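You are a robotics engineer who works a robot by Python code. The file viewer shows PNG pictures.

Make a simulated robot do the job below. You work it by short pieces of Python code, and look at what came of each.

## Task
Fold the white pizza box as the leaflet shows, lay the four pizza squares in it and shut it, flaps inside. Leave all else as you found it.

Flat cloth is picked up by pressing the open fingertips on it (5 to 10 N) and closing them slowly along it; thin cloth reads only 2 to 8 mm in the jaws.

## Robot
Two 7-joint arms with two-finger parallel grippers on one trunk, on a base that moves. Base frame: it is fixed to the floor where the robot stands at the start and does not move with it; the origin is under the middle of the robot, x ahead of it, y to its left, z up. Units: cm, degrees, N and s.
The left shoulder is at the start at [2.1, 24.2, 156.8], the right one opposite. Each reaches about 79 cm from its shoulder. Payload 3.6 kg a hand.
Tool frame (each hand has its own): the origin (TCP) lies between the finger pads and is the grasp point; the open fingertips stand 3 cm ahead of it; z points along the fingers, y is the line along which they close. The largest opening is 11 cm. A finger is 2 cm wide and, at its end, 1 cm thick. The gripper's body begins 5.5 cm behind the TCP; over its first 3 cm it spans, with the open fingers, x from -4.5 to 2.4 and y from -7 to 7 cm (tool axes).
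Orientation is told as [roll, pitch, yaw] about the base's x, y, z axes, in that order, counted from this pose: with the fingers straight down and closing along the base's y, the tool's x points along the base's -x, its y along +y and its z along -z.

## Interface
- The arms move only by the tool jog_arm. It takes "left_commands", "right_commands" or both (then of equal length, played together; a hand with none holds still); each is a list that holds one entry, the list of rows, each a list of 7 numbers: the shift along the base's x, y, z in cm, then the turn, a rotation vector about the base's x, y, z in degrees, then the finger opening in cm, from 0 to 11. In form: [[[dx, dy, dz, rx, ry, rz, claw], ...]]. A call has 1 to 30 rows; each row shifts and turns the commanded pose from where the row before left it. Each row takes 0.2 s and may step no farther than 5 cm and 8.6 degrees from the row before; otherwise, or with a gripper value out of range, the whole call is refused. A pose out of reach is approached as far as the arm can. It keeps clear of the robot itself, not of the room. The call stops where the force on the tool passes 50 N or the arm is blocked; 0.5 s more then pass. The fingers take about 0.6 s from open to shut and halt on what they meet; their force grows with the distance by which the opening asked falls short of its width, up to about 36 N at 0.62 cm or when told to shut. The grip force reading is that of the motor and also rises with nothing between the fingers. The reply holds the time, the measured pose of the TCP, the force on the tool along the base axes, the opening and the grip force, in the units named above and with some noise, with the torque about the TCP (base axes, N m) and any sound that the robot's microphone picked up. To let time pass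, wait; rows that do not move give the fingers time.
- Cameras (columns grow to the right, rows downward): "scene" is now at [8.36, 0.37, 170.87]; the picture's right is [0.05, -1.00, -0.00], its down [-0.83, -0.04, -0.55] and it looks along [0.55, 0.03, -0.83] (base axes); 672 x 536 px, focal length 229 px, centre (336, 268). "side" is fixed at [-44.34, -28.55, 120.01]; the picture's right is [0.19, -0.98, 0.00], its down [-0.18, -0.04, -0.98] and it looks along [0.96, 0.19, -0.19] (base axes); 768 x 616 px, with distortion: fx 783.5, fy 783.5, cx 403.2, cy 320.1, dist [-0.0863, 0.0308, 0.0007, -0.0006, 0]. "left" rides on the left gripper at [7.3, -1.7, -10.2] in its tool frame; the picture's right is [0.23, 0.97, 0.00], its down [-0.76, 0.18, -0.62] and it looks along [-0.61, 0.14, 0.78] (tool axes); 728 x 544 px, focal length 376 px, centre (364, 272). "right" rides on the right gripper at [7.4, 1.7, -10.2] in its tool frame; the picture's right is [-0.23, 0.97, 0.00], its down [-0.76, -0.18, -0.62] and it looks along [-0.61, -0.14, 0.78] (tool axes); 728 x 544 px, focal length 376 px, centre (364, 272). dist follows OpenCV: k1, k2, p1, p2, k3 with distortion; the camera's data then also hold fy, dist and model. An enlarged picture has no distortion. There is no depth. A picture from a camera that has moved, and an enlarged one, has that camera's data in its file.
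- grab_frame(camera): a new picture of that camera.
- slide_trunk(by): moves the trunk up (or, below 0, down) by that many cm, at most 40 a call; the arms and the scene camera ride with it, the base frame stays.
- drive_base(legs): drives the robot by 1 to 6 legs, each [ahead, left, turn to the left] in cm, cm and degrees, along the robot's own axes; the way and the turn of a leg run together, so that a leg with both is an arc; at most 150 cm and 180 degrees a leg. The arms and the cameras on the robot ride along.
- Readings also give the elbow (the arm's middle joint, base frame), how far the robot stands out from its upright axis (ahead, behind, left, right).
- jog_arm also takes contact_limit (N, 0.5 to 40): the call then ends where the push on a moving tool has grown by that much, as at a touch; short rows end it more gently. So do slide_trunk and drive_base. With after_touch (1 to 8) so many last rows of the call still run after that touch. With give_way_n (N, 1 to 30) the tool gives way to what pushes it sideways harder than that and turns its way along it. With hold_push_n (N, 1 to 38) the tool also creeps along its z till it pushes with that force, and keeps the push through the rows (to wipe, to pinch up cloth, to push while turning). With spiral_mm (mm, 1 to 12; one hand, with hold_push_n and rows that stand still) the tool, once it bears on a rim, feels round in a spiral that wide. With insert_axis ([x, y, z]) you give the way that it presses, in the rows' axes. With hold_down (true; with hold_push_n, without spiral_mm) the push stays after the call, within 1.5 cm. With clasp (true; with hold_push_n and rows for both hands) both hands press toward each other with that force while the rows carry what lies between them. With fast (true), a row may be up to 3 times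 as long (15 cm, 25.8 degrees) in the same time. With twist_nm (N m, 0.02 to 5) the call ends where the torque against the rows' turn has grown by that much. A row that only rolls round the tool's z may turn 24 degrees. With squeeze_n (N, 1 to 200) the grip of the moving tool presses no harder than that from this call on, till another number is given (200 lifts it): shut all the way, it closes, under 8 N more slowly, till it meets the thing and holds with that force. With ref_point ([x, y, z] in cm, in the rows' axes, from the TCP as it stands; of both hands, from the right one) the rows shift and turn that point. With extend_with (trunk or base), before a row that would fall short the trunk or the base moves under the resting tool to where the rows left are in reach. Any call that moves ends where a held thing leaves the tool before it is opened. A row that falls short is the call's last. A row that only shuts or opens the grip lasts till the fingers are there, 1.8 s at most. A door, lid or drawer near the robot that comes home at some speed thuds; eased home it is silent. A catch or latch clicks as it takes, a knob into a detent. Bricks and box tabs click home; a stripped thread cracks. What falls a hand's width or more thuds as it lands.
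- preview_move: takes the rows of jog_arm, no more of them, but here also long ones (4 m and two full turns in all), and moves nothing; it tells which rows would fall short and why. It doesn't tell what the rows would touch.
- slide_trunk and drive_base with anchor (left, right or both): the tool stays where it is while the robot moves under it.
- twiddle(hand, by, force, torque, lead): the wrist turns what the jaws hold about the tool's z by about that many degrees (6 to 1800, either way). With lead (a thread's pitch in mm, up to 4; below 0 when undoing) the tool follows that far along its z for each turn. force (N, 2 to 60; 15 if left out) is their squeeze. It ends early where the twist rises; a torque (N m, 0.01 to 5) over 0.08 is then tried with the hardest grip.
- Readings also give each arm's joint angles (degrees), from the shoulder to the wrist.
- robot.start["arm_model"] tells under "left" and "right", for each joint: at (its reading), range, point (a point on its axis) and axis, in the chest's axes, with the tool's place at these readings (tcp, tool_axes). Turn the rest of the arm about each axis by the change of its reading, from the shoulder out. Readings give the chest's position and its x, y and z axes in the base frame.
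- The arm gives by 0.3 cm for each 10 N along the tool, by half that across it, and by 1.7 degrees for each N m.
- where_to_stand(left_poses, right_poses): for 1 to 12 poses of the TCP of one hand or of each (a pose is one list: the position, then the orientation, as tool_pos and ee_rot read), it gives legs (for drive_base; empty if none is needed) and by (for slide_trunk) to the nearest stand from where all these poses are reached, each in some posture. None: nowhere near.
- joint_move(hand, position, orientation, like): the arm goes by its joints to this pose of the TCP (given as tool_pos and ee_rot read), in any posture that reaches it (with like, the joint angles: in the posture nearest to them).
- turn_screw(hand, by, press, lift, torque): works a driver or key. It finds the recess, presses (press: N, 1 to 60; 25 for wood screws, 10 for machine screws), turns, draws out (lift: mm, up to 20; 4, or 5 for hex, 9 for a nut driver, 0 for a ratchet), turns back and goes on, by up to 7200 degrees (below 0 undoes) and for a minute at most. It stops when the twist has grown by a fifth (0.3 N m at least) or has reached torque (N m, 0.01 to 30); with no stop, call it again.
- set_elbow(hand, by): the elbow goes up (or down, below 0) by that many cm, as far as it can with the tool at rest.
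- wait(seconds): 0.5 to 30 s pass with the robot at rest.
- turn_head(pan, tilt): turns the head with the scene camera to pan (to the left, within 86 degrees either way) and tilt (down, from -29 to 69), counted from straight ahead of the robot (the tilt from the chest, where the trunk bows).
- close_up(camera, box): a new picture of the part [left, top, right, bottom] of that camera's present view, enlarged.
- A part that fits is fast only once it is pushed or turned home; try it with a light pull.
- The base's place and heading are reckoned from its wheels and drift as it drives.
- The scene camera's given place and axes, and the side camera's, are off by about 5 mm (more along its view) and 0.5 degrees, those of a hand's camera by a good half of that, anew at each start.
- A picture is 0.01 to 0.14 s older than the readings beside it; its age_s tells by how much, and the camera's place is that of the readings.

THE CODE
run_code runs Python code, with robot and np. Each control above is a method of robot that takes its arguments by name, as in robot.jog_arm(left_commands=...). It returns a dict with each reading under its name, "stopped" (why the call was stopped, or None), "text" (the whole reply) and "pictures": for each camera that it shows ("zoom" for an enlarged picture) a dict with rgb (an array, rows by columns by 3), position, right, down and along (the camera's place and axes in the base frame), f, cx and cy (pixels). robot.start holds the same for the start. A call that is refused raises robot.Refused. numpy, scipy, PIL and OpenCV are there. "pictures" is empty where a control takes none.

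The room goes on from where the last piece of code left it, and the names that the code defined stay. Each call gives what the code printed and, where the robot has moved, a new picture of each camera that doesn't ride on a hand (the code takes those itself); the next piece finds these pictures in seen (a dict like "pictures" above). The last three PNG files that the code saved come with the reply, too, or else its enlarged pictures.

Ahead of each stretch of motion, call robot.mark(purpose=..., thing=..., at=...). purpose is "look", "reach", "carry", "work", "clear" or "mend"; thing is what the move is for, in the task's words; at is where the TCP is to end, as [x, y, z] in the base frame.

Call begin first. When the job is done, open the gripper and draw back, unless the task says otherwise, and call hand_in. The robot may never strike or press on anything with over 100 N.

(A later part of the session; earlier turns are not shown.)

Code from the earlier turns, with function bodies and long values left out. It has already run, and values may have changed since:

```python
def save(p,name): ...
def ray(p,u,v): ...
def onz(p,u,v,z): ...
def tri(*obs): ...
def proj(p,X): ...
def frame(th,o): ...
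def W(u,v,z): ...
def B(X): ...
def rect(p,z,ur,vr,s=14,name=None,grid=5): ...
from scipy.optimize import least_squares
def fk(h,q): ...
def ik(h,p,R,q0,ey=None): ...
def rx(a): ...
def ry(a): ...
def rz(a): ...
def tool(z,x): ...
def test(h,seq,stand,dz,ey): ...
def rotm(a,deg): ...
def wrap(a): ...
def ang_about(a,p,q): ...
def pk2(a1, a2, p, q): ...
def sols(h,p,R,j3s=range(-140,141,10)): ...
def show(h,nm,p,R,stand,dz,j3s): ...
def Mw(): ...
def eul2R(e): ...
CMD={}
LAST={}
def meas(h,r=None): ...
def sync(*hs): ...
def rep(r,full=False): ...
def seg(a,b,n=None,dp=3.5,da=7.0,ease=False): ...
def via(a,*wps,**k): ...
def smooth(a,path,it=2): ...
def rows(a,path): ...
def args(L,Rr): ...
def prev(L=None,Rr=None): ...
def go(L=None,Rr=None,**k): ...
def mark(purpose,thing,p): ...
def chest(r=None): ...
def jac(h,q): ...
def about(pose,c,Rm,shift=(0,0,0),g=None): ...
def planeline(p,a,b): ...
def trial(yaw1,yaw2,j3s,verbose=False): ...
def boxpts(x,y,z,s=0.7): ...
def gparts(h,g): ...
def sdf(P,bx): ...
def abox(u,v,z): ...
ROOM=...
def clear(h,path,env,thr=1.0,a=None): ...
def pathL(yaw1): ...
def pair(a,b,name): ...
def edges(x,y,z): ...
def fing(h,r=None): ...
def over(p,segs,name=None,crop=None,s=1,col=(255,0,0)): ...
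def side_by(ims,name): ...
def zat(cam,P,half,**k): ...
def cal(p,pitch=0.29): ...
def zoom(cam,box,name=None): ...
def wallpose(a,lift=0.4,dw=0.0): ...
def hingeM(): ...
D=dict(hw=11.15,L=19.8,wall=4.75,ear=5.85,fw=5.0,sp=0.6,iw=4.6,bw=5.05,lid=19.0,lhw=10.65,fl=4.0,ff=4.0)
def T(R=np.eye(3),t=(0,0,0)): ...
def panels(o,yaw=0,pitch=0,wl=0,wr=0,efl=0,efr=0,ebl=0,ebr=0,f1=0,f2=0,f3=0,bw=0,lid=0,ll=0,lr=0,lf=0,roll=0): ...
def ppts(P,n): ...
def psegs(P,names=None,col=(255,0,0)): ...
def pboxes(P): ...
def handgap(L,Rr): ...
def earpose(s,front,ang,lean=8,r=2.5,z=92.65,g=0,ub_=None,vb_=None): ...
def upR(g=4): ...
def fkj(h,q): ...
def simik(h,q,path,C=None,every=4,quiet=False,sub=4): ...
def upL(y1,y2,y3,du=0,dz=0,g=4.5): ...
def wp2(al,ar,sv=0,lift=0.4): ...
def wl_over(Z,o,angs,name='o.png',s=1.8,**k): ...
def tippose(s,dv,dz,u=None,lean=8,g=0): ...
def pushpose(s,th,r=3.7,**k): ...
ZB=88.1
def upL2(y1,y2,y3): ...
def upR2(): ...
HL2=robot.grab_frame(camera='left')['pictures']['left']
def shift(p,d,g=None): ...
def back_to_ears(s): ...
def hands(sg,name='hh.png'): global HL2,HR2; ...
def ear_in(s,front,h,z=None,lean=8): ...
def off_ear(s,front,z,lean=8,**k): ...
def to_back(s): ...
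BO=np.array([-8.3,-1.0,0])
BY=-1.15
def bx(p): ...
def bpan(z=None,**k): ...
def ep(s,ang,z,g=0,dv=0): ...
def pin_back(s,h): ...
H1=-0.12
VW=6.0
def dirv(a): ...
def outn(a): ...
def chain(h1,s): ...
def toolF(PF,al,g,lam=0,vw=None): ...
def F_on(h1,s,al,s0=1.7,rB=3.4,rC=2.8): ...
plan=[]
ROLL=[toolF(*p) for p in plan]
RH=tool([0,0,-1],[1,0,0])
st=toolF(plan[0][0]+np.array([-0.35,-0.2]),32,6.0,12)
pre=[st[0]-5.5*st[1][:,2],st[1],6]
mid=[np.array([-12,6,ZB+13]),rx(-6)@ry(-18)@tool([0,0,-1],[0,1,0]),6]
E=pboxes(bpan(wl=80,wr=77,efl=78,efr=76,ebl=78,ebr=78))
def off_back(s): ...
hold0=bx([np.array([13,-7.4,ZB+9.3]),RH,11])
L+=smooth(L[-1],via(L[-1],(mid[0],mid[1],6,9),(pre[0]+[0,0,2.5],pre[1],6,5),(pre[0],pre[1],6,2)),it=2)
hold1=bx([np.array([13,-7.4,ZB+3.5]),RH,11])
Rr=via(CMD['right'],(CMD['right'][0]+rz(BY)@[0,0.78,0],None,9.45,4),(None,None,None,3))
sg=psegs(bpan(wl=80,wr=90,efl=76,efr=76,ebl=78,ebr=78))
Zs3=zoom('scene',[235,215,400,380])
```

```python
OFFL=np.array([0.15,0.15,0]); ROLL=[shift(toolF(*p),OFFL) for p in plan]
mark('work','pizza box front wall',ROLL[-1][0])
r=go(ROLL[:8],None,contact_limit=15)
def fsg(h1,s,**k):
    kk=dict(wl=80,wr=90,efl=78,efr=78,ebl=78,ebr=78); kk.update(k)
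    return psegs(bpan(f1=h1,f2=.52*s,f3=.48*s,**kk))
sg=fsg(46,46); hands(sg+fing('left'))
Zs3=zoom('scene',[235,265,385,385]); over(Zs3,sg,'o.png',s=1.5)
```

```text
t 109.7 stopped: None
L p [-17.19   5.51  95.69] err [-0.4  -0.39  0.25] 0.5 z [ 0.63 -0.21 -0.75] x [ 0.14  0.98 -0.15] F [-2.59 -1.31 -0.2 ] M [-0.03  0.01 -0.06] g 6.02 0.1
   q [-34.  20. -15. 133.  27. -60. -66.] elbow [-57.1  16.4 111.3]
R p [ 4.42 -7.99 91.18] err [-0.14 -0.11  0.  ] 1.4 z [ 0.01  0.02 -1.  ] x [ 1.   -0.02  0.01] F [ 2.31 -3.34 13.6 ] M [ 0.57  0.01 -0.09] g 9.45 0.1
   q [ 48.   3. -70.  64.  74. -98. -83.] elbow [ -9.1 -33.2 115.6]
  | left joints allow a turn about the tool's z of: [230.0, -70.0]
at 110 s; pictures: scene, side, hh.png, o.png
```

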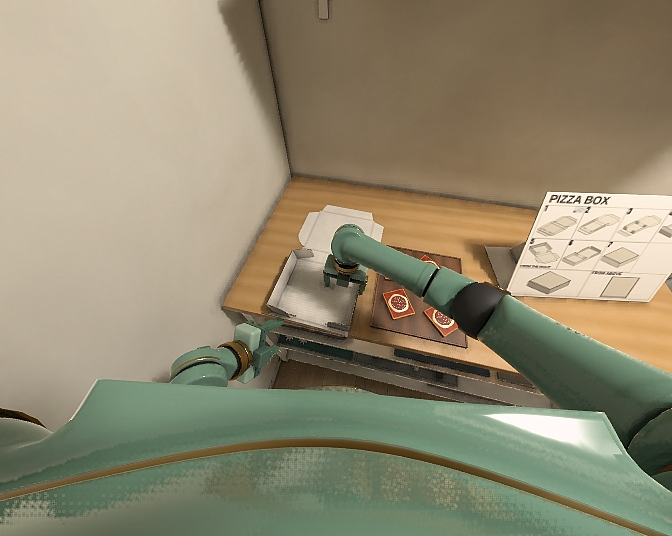

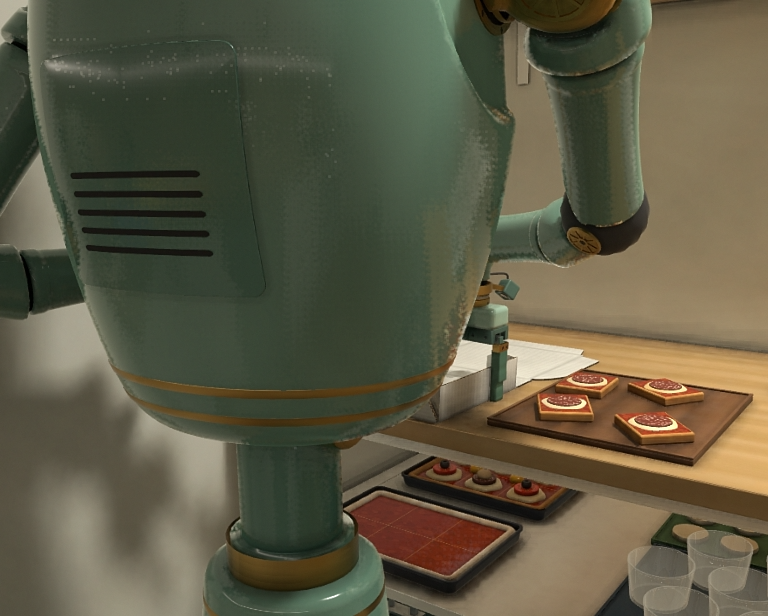

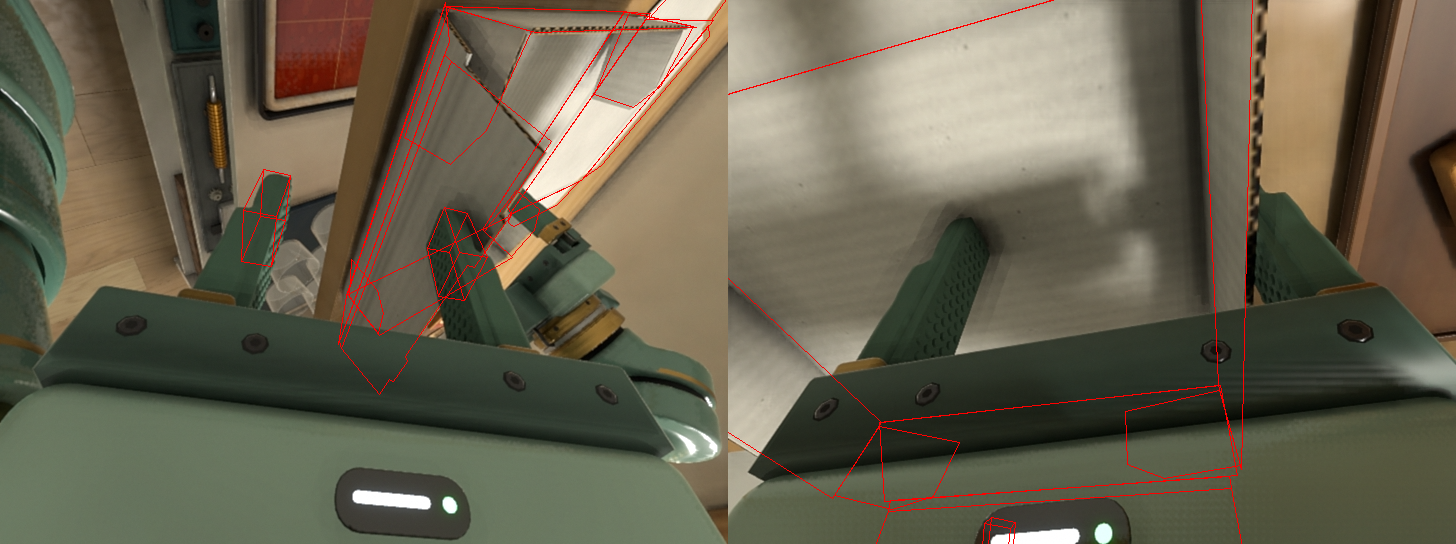

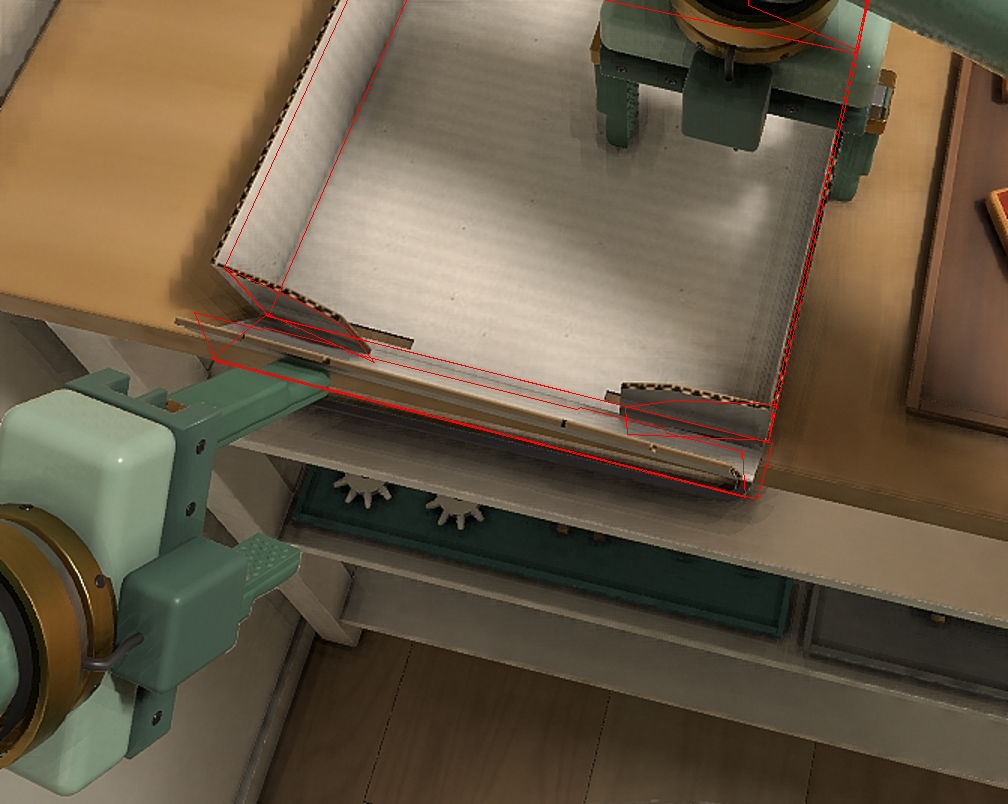

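```python
def fitchain(obs,x0=(50,30)):
    def f(x):
        P=bpan(f1=x[0],f2=.52*x[1],f3=.48*x[1]); e=[]
        for p,nm,i,uv,wt in obs: e+=list((proj(p,W(*ppts(P,nm)[i]))-np.array(uv))*wt)
        return e
    s=least_squares(f,x0); print('fit',s.x.round(1),np.round(s.fun,1)); return s.x
x=fitchain([(HL2,'inner',10,(544,153),1),(HL2,'inner',11,(468,62),1),(Zs3,'inner',10,(177/1.5,321/1.5),1),(Zs3,'inner',1,(737/1.5,472/1.5),1)])
print(B(tri((HL2,544,153),(Zs3,177/1.5,321/1.5))[0])-[BO[0],BO[1],ZB])
def fingtips(h='left'):
    p,R=meas(h); w=LAST[h+'_grip_width']/2; out={}
    for nm,y in (('Fpad',w),('Fback',w+1),('Npad',-w)):
        out[nm]=(rz(-BY)@(p+R@[0,y,3]-BO)-[0,0,ZB]).round(2)
    return out
print(fingtips(),chain(*x))
ZL=zoom('left',[380,0,700,240],'zl.png')
```

```text
fit [53.4 23.3] [ 2.  -2.1 -0.5  4.5  4.4  5.4  0.6 -0.8]
[-4.03 10.74  9.2 ]
{'Fpad': array([-4.83,  5.75,  7.27]), 'Fback': array([-4.06,  5.75,  7.91]), 'Npad': array([-9.44,  5.72,  3.4 ])} (array([-3.1 ,  4.01]), array([-3.35,  4.56]), np.float64(76.70615217330543))
at 110 s; pictures: zl.png
```

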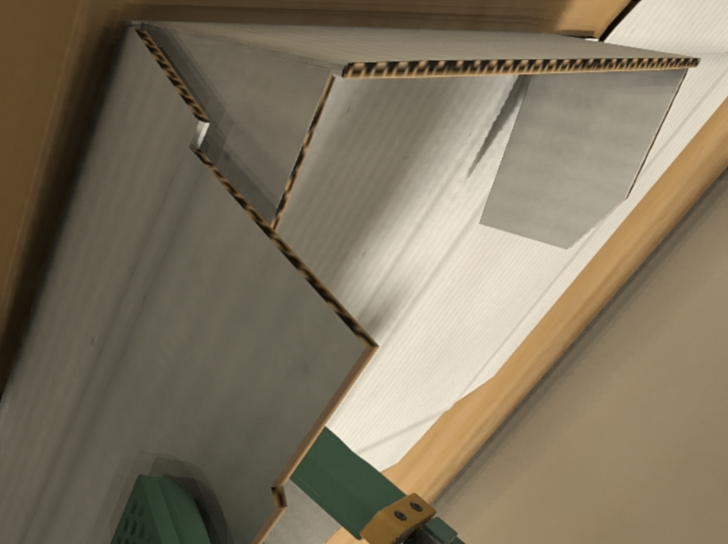

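```python
plan2=[]
for h1,s,lam in ((62,33,10),(71,44,9),(79,56,8)): plan2.append((F_on(h1,s,40),40,6.0,lam))
for (h1,s,rC),N,lam in (((85,70,2.7),(-1.7,3.45),6),((89,86,2.85),(-0.5,3.35),5),((90,103,2.95),(-0.3,3.1),4),((90,120,3),(-0.27,2.85),3),((90,135,3),(-0.27,2.6),2),((90,150,3),(-0.27,2.35),1),((90,165,3),(-0.27,2.15),0),((90,180,3),(-0.27,2.0),0)):
    F=F_on(h1,s,40,rC=rC); dv=F-np.array(N); plan2.append((F,max(0,np.degrees(np.arctan2(dv[1],dv[0]))),np.linalg.norm(dv),lam))
for p in plan2: print(np.round(p[0],2),np.round(p[1:],1))
OFFL=np.array([0.28,0.3,-0.15]); ROLL=[shift(toolF(*p),OFFL) for p in plan2]
print(np.round([[np.linalg.norm(x[:3]),np.linalg.norm(x[3:6])] for x in rows(CMD['left'],ROLL)],1).T); prev(ROLL)
r=go(ROLL[:5],None,contact_limit=15); print(fingtips())
sg=fsg(89,86,wl=80,efl=90,efr=90); hands(sg+fing('left'))
Zs3=zoom('scene',[235,265,385,385]); over(Zs3,sg,'o.png',s=1.5)
ZL=zoom('left',[230,0,610,285],'zl.png')
```

```text
[-3.1   7.75] [40.  6. 10.]
[-1.05  7.9 ] [40.  6.  9.]
[0.82 7.49] [40.  6.  8.]
[2.14 6.77] [40.8  5.1  6. ]
[3.03 5.83] [35.1  4.3  5. ]
[3.27 4.84] [26.  4.  4.]
[3.08 3.91] [17.5  3.5  3. ]
[2.67 3.19] [11.3  3.   2. ]
[2.1 2.6] [6.1 2.4 1. ]
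[1.4  2.18] [1.2 1.7 0. ]
[0.63 1.96] [0.  0.9 0. ]
[[1.7 2.1 1.9 1.7 1.3 0.7 0.6 0.4 0.4 0.3 0.4]
 [1.  1.  1.  2.2 5.9 9.2 8.5 6.3 5.3 5.  1.2]]
preview: 11 every row is in reach
t 113.7 stopped: None
L p [-8.62  5.37 95.46] err [-0.23 -0.2   0.42] 0.3 z [ 0.57 -0.1  -0.81] x [ 0.07  0.99 -0.07] F [-5.45  0.12  5.1 ] M [ 0.03 -0.09  0.01] g 4.36 0.1
   q [-16.   9. -17. 124.  27. -81. -60.] elbow [-47.7  12.2 106.8]
R p [ 4.47 -7.73 91.02] err [-0.09  0.15 -0.16] 1.5 z [ 0.01  0.02 -1.  ] x [ 1.   -0.02  0.01] F [ 2.96 -2.6  15.4 ] M [ 0.57 -0.01 -0.25] g 9.49 0.9
   q [ 48.   3. -70.  63.  74. -98. -83.] elbow [ -9.2 -33.1 115.6]
  | left joints allow a turn about the tool's z of: [230.0, -30.0]
{'Fpad': array([3.06, 6.09, 6.17]), 'Fback': array([3.88, 6.09, 6.75]), 'Npad': array([-0.51,  6.09,  3.66])}
at 114 s; pictures: scene, side, hh.png, o.png, zl.png
```

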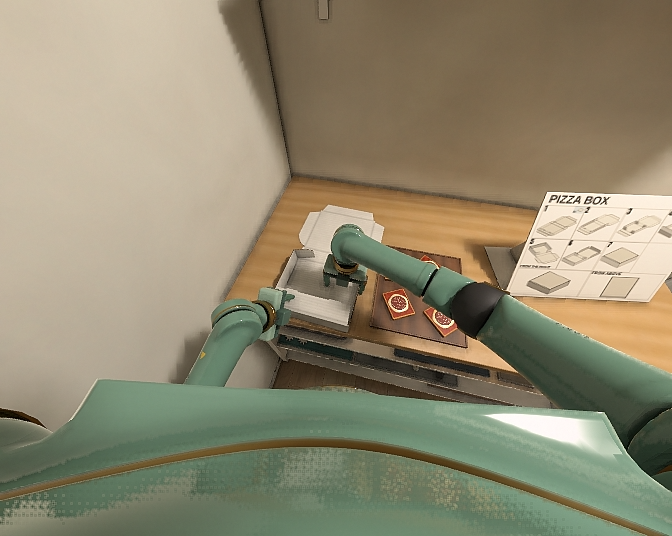

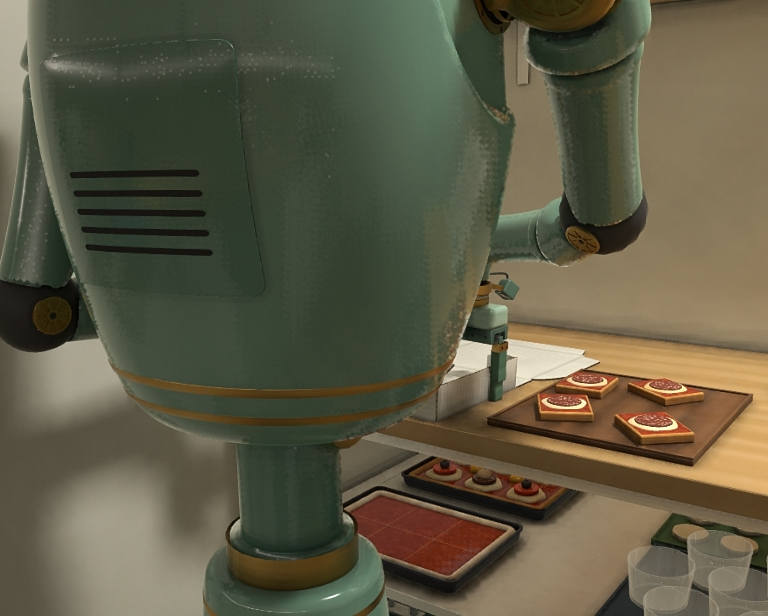

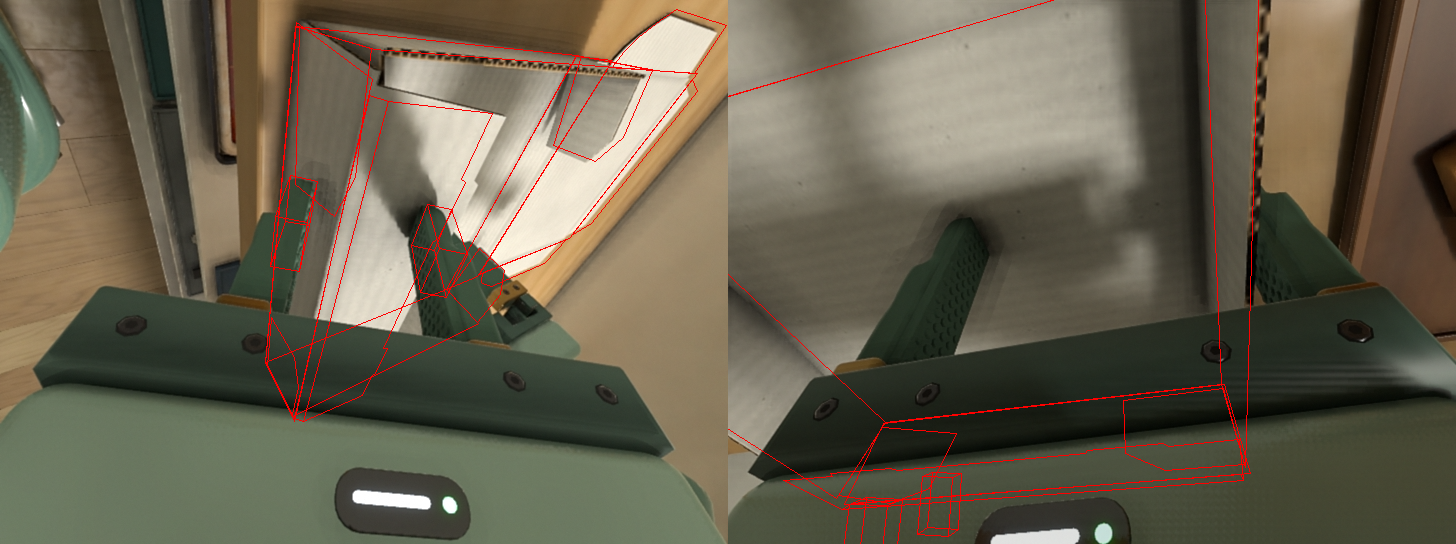

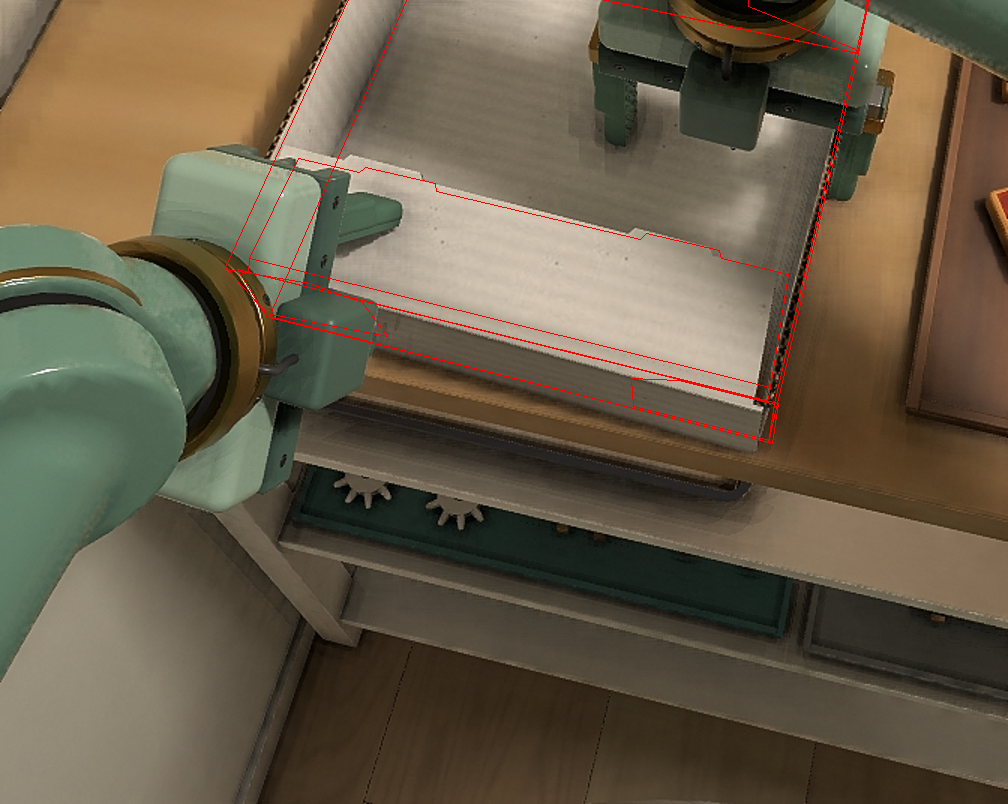

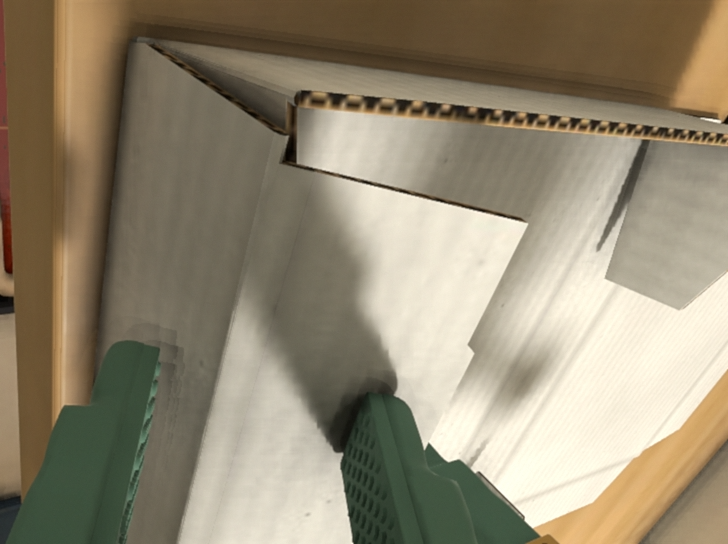

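```python
def subdiv(a,path,**k):
    out=[]
    for b in path: out+=seg(a,b,**k); a=b
    return out
L=subdiv(CMD['left'],ROLL[5:9],da=8.55)
r=go(L,None,contact_limit=20); print(fingtips())
sg=fsg(90,150,wl=86,efl=90,efr=90); hands(sg+fing('left'))
Zs3=zoom('scene',[235,265,385,385]); over(Zs3,sg,'o.png',s=1.5)
ZL=zoom('left',[230,0,610,285],'zl.png')
```

```text
t 115.2 stopped: stopped in row 5 (left hand): the force on the tool changed by as much as was asked; the commanded pose now lies on the row's line, as far along as the tool got
L p [-7.81  5.28 94.66] err [-0.51 -0.06  1.24] 9.7 z [ 0.27 -0.05 -0.96] x [ 0.03  1.   -0.05] F [-7.29  1.48  2.4 ] M [ 0.05  0.12 -0.13] g 2.49 7.0
   q [  -5.   -2.  -13.  117.   38. -117.  -50.] elbow [-40.9   7.5 105.8]
R p [ 4.57 -7.72 91.04] err [ 0.    0.16 -0.14] 1.5 z [ 0.01  0.02 -1.  ] x [ 1.   -0.03  0.01] F [ 1.65 -1.66 16.5 ] M [ 0.5  -0.   -0.26] g 9.43 0.1
   q [ 48.   2. -70.  63.  73. -98. -83.] elbow [ -9.2 -33.1 115.6]
  | left joints allow a turn about the tool's z of: [170.0, 0.0]
  | stopped in row 5 (left hand): the force on the tool changed by as much as was asked; the commanded pose now lies on the row's line, as far along as the tool got
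{'Fpad': array([2.36, 6.14, 4.01]), 'Fback': array([3.33, 6.14, 4.28]), 'Npad': array([-0.04,  6.15,  3.34])}
at 115 s; pictures: scene, side, hh.png, o.png, zl.png
```

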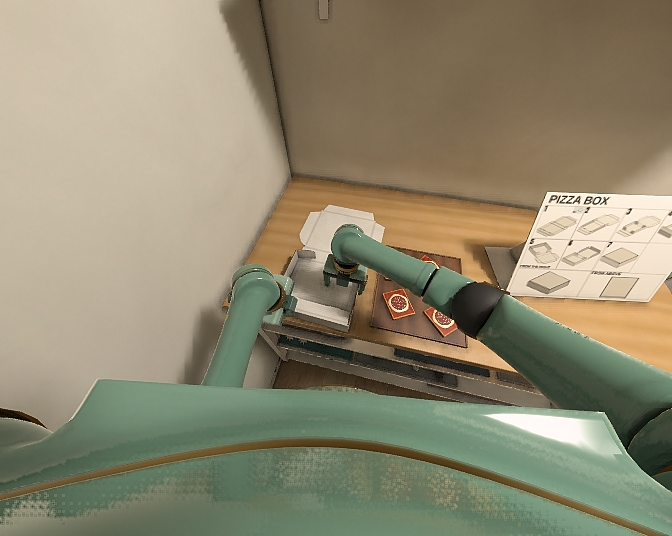

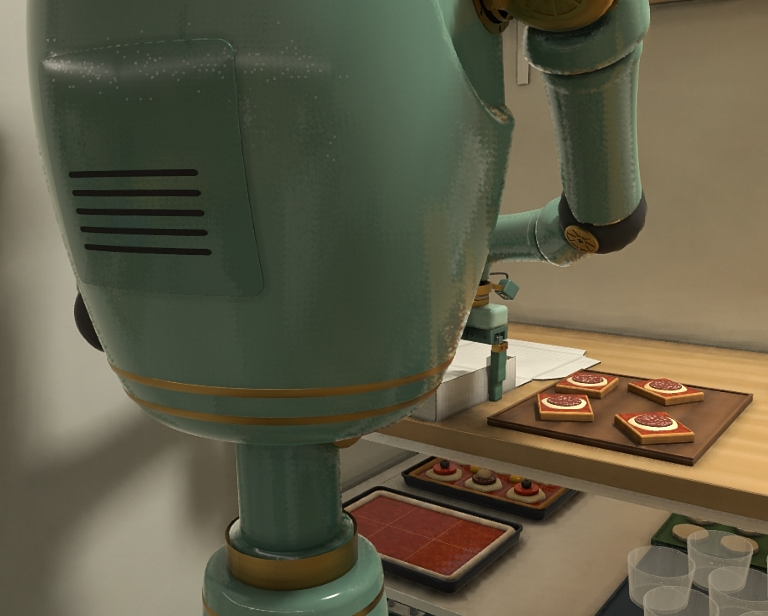

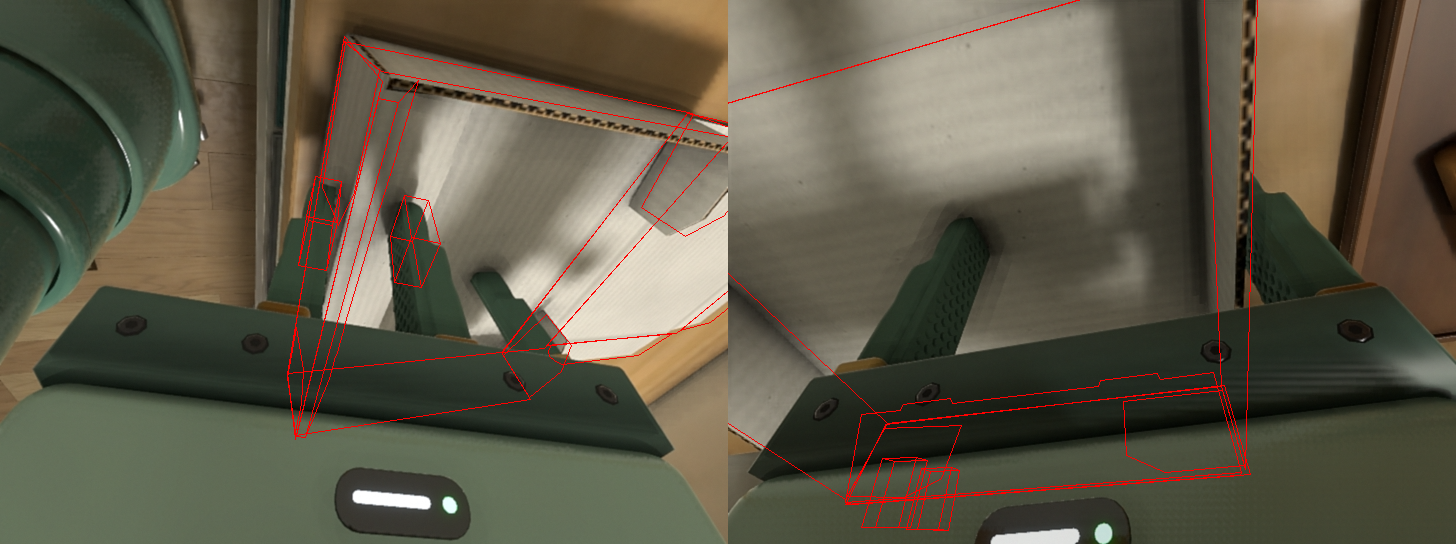

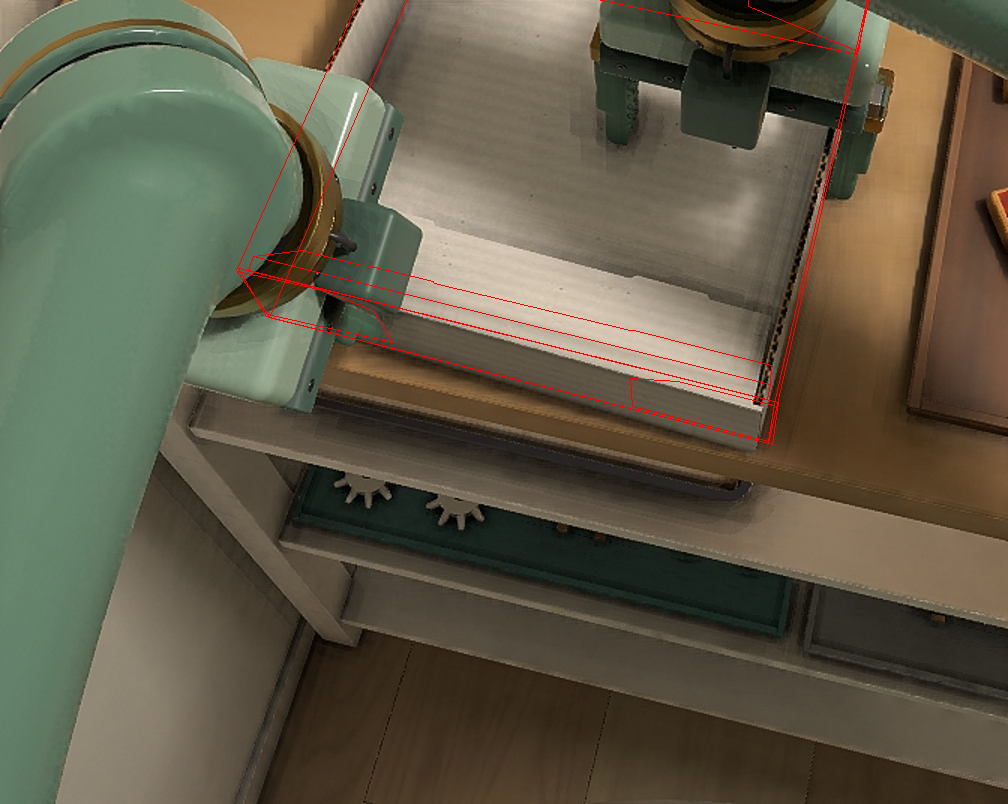

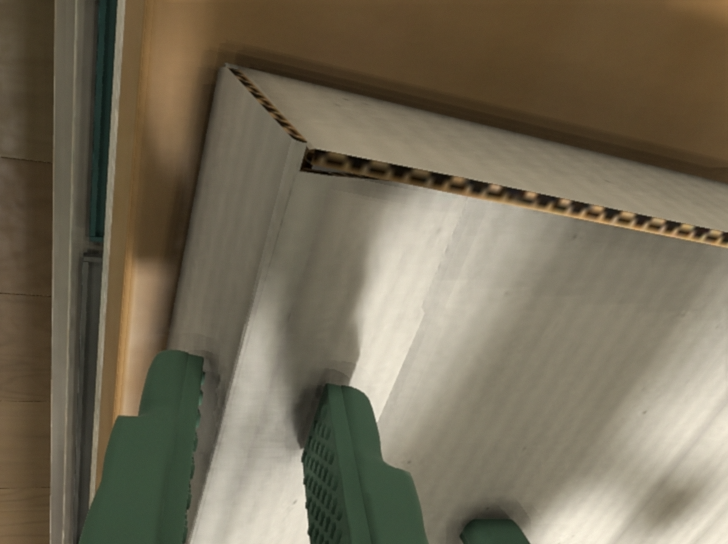

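```python
def toolN(N,al,g,lam=0):
    a=np.radians(al); return toolF(np.array(N)+g*np.array([np.cos(a),np.sin(a)]),al,g,lam)
# commanded pose after the stop: measured pose plus the give under load
p,R=meas('left'); CMD['left']=[p+np.array([0.22,0.15,-0.15]),R,2.4]
OFFL=np.array([0.15,0.2,-0.15])
L=[shift(toolN(N,al,2.4,lam),OFFL) for N,al,lam in (((-0.22,3.15),12,2),((-0.3,2.85),9,1.5),((-0.33,2.55),6,1),((-0.35,2.3),3,.5),((-0.35,2.15),1,0))]
print(np.round(rows(CMD['left'],L),2)); prev(L)
r=go(L+L[-1:],None,contact_limit=25); print(fingtips())
sg=fsg(90,150,wl=88,efl=90,efr=90); hands(sg+fing('left'))
Zs3=zoom('scene',[235,265,385,385]); over(Zs3,sg,'o.png',s=1.5)
ZL=zoom('left',[230,0,610,285],'zl.png')
```

```text
[[-0.15 -0.07 -0.2   2.18  2.92  0.29  2.4 ]
 [ 0.07 -0.06 -0.34  1.75  2.48  0.09  2.4 ]
 [ 0.11 -0.08 -0.35  1.76  2.48  0.07  2.4 ]
 [ 0.12 -0.09 -0.31  1.76  2.48  0.04  2.4 ]
 [ 0.08 -0.07 -0.2   1.32  1.58  0.02  2.4 ]]
preview: 5 every row is in reach
t 116.6 stopped: None
L p [-7.19  4.8  93.6 ] err [ 0.05 -0.38  0.48] 0.7 z [ 0.03 -0.   -1.  ] x [ 0.02  1.   -0.  ] F [ 1.33 -0.26  8.6 ] M [ 0.   -0.05 -0.04] g 2.4 2.9
   q [   4.   -4.  -15.  106.   48. -137.  -36.] elbow [-35.9   7.2 106. ]
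R p [ 4.57 -7.72 91.04] err [ 0.01  0.15 -0.14] 1.5 z [ 0.01  0.02 -1.  ] x [ 1.   -0.02  0.01] F [ 1.74 -1.62 14.5 ] M [ 0.58  0.03 -0.18] g 9.44 0.1
   q [ 48.   3. -70.  63.  74. -98. -83.] elbow [ -9.2 -33.1 115.6]
  | left joints allow a turn about the tool's z of: [160.0, 0.0]
{'Fpad': array([2.29, 5.81, 2.54]), 'Fback': array([3.29, 5.8 , 2.57]), 'Npad': array([-0.11,  5.82,  2.47])}
at 117 s; pictures: scene, side, hh.png, o.png, zl.png
```

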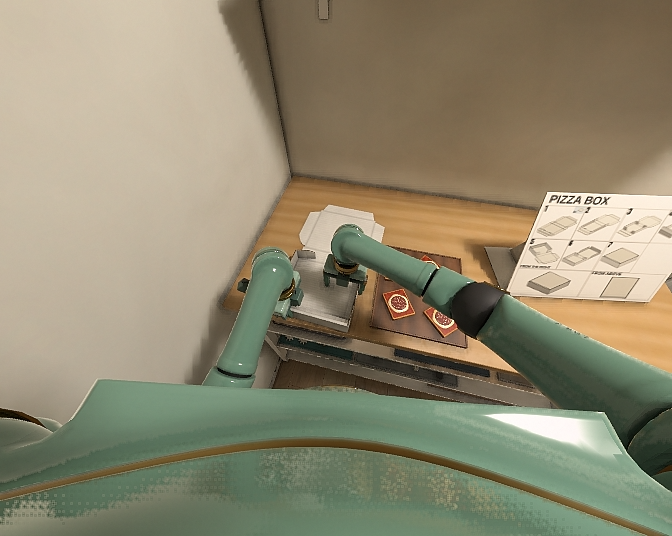

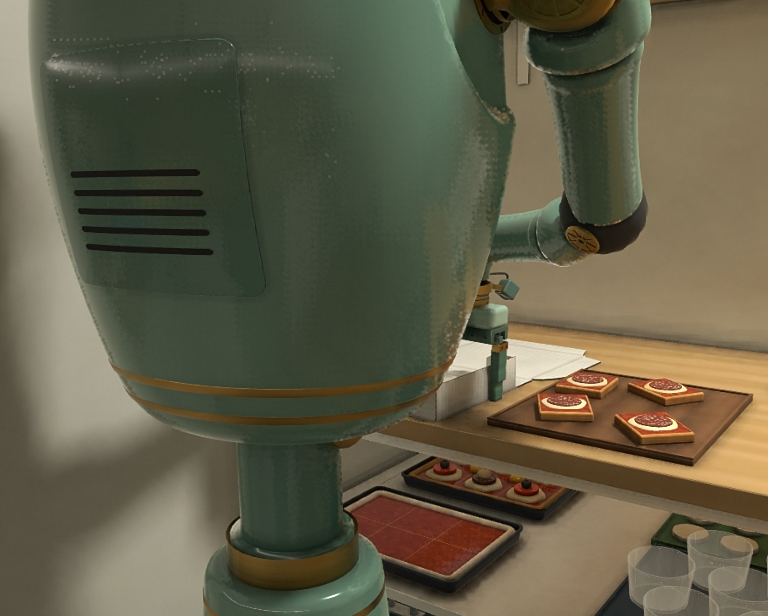

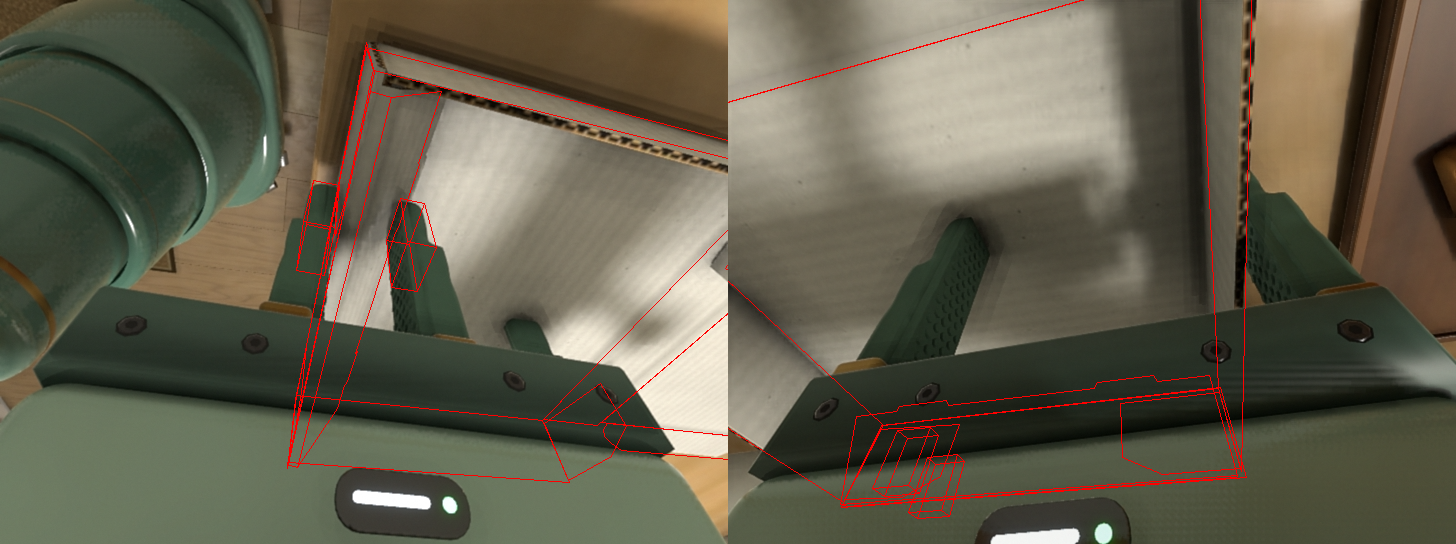

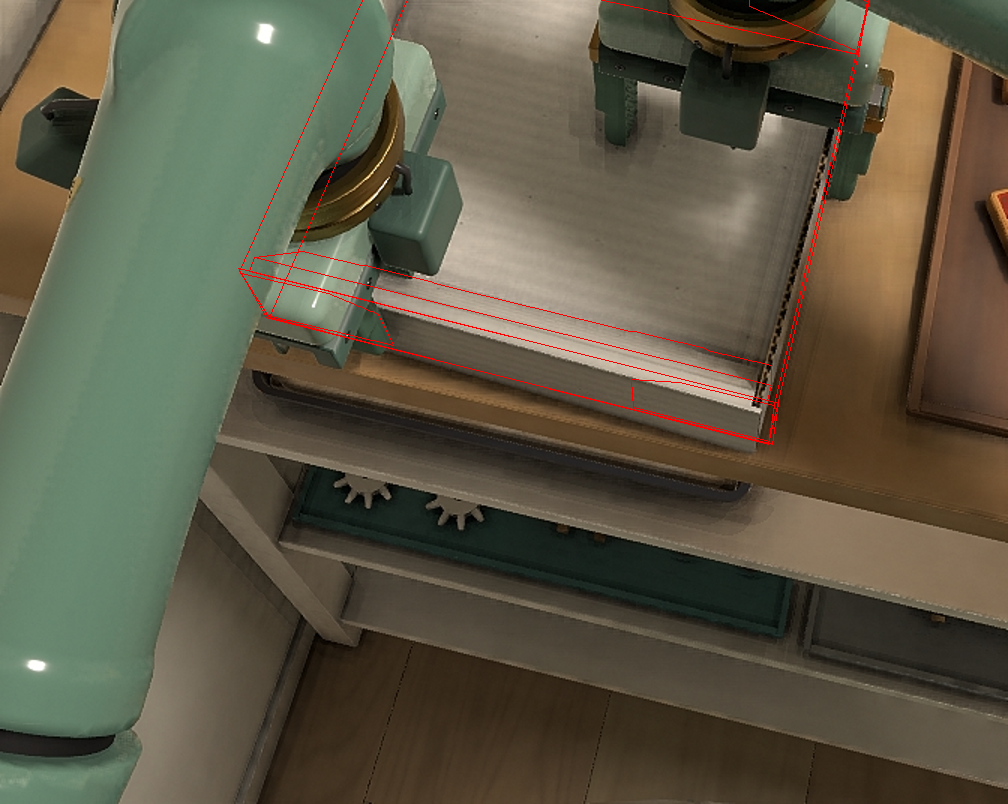

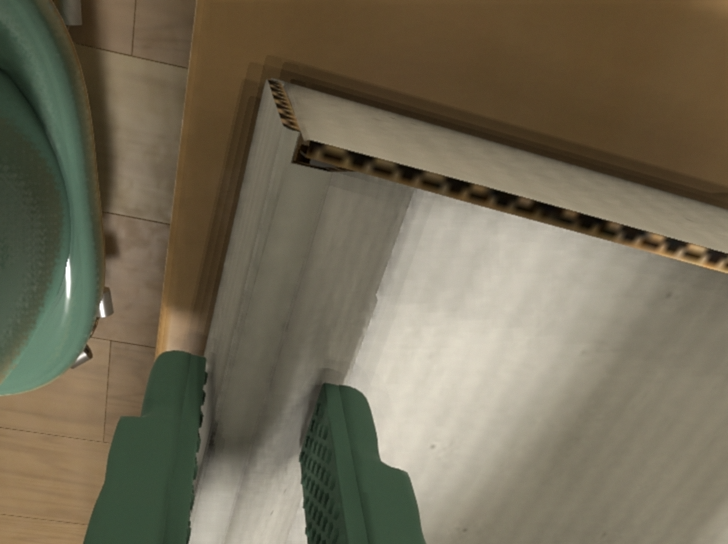

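```python
c0=CMD['left']; du=rz(BY)@np.array([-1.,0,0])
L=[]
for sh,dz,g in ((.2,-.03,2.4),(.2,-.03,2.0),(.4,-.08,2.0),(.4,-.08,1.6),(.6,-.12,1.6),(.6,-.12,1.2),(.75,-.15,1.2),(.75,-.15,0.8),(.75,-.15,0.4),(.75,-.15,0.4)):
    L.append([c0[0]+du*sh+[0,0,dz],c0[1],g])
r=go(L,None); print(fingtips())
sg=fsg(90,180,wl=90,efl=90,efr=90); hands(sg+fing('left'))
Zs3=zoom('scene',[235,265,385,385],'o.png')
ZL=zoom('left',[230,0,610,285],'zl.png')
```

```text
t 119.2 stopped: None
L p [-7.75  4.95 93.38] err [ 0.23 -0.25  0.41] 1.4 z [ 0.04 -0.   -1.  ] x [ 0.03  1.   -0.  ] F [ 6.56 -0.6   4.9 ] M [-0.   -0.47 -0.15] g 1.77 35.9
   q [   3.   -3.  -15.  107.   48. -136.  -36.] elbow [-36.9   7.5 105.7]
R p [ 4.51 -7.69 91.04] err [-0.05  0.19 -0.14] 1.6 z [ 0.    0.03 -1.  ] x [ 1.   -0.01  0.  ] F [ 0.66 -0.24 14.  ] M [ 0.56 -0.03  0.07] g 9.5 1.0
   q [ 48.   3. -70.  63.  74. -98. -84.] elbow [ -9.2 -33.1 115.6]
  | left joints allow a turn about the tool's z of: [160.0, 0.0]
{'Fpad': array([1.44, 5.94, 2.32]), 'Fback': array([2.44, 5.94, 2.36]), 'Npad': array([-0.33,  5.95,  2.25])}
at 119 s; pictures: scene, side, hh.png, o.png, zl.png
```

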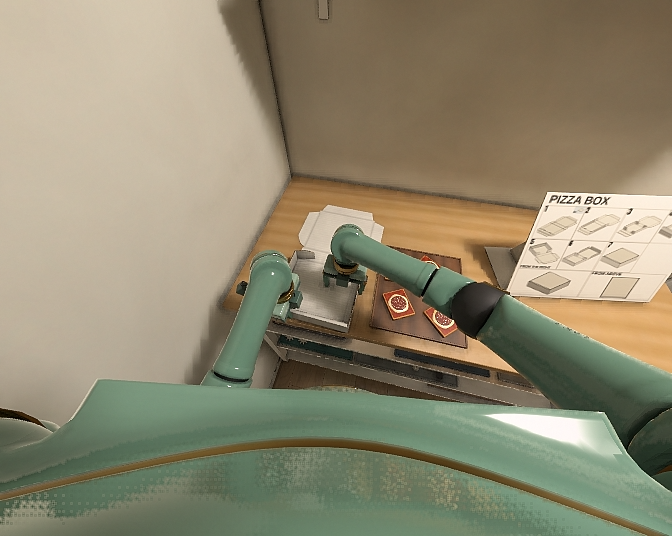

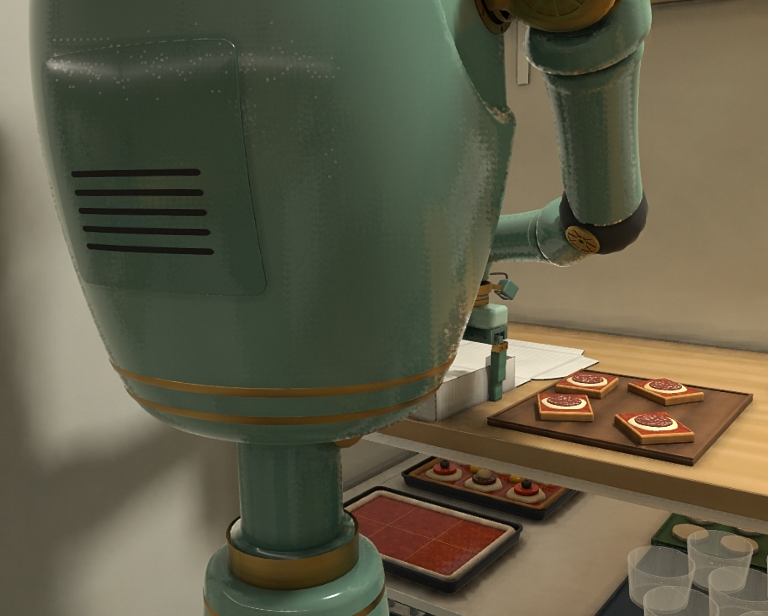

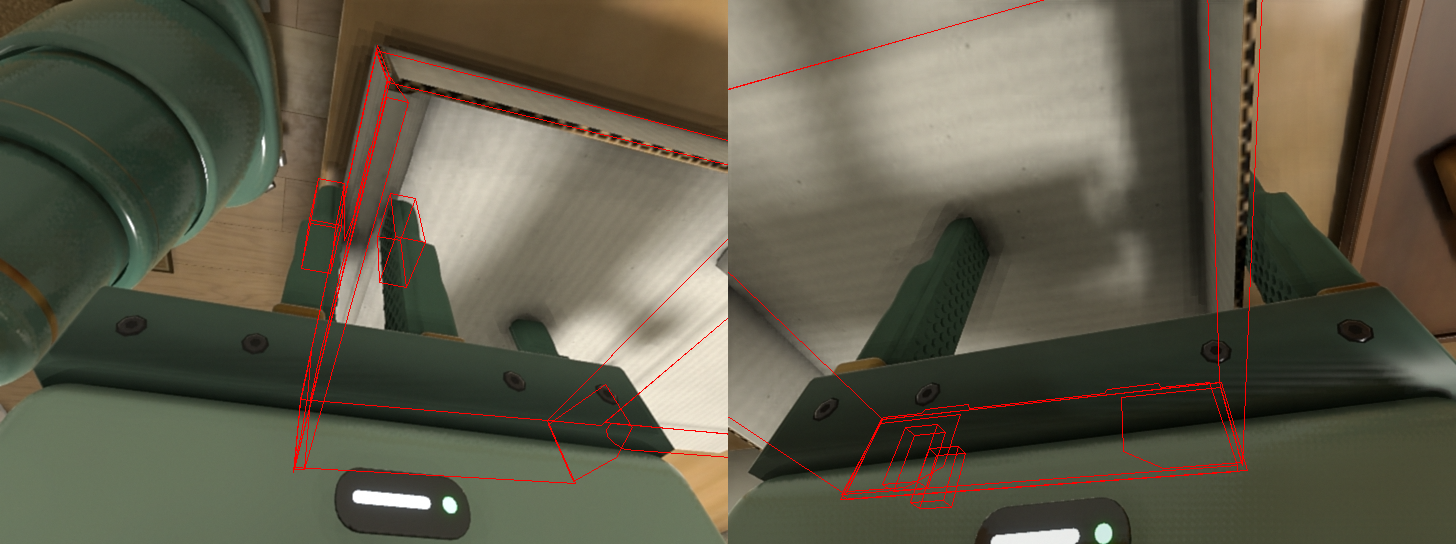

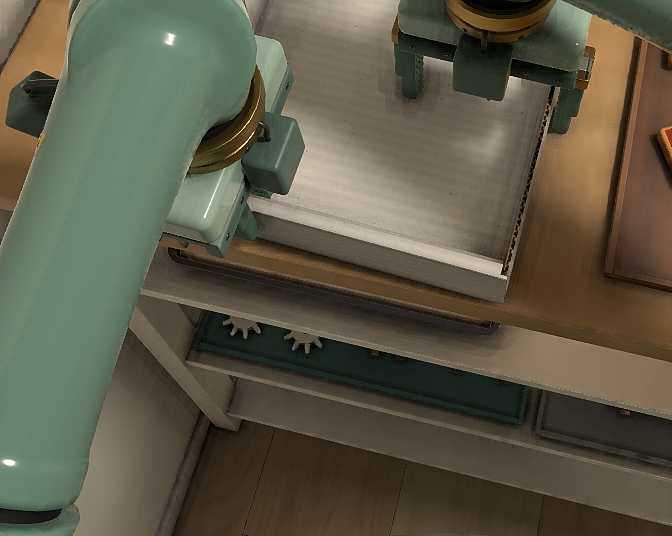

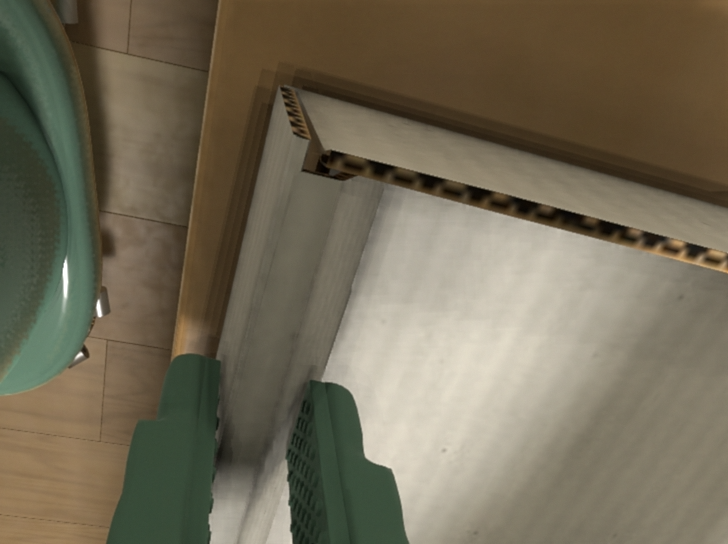

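```python
ZA=zoom('left',[345,30,475,127]); ZBs=zat('scene',[BO[0]+1,BO[1]-9,ZB+3],24); ZC2=zoom('side',[395,350,495,430])
def fsg2(h1,h2,h3,names=('front','spine','inner'),col=(255,0,0),**k):
    kk=dict(wl=90,wr=90,efl=90,efr=90,ebl=78,ebr=78); kk.update(k); return psegs(bpan(f1=h1,f2=h2,f3=h3,**kk),list(names),col)
save(ZA,'a.png'); side_by([over(ZBs,[]),over(ZC2,[])],'b.png')
ZD=zoom('right',[100,230,600,400],'c.png')
```

```text
at 119 s; pictures: a.png, b.png, c.png
```

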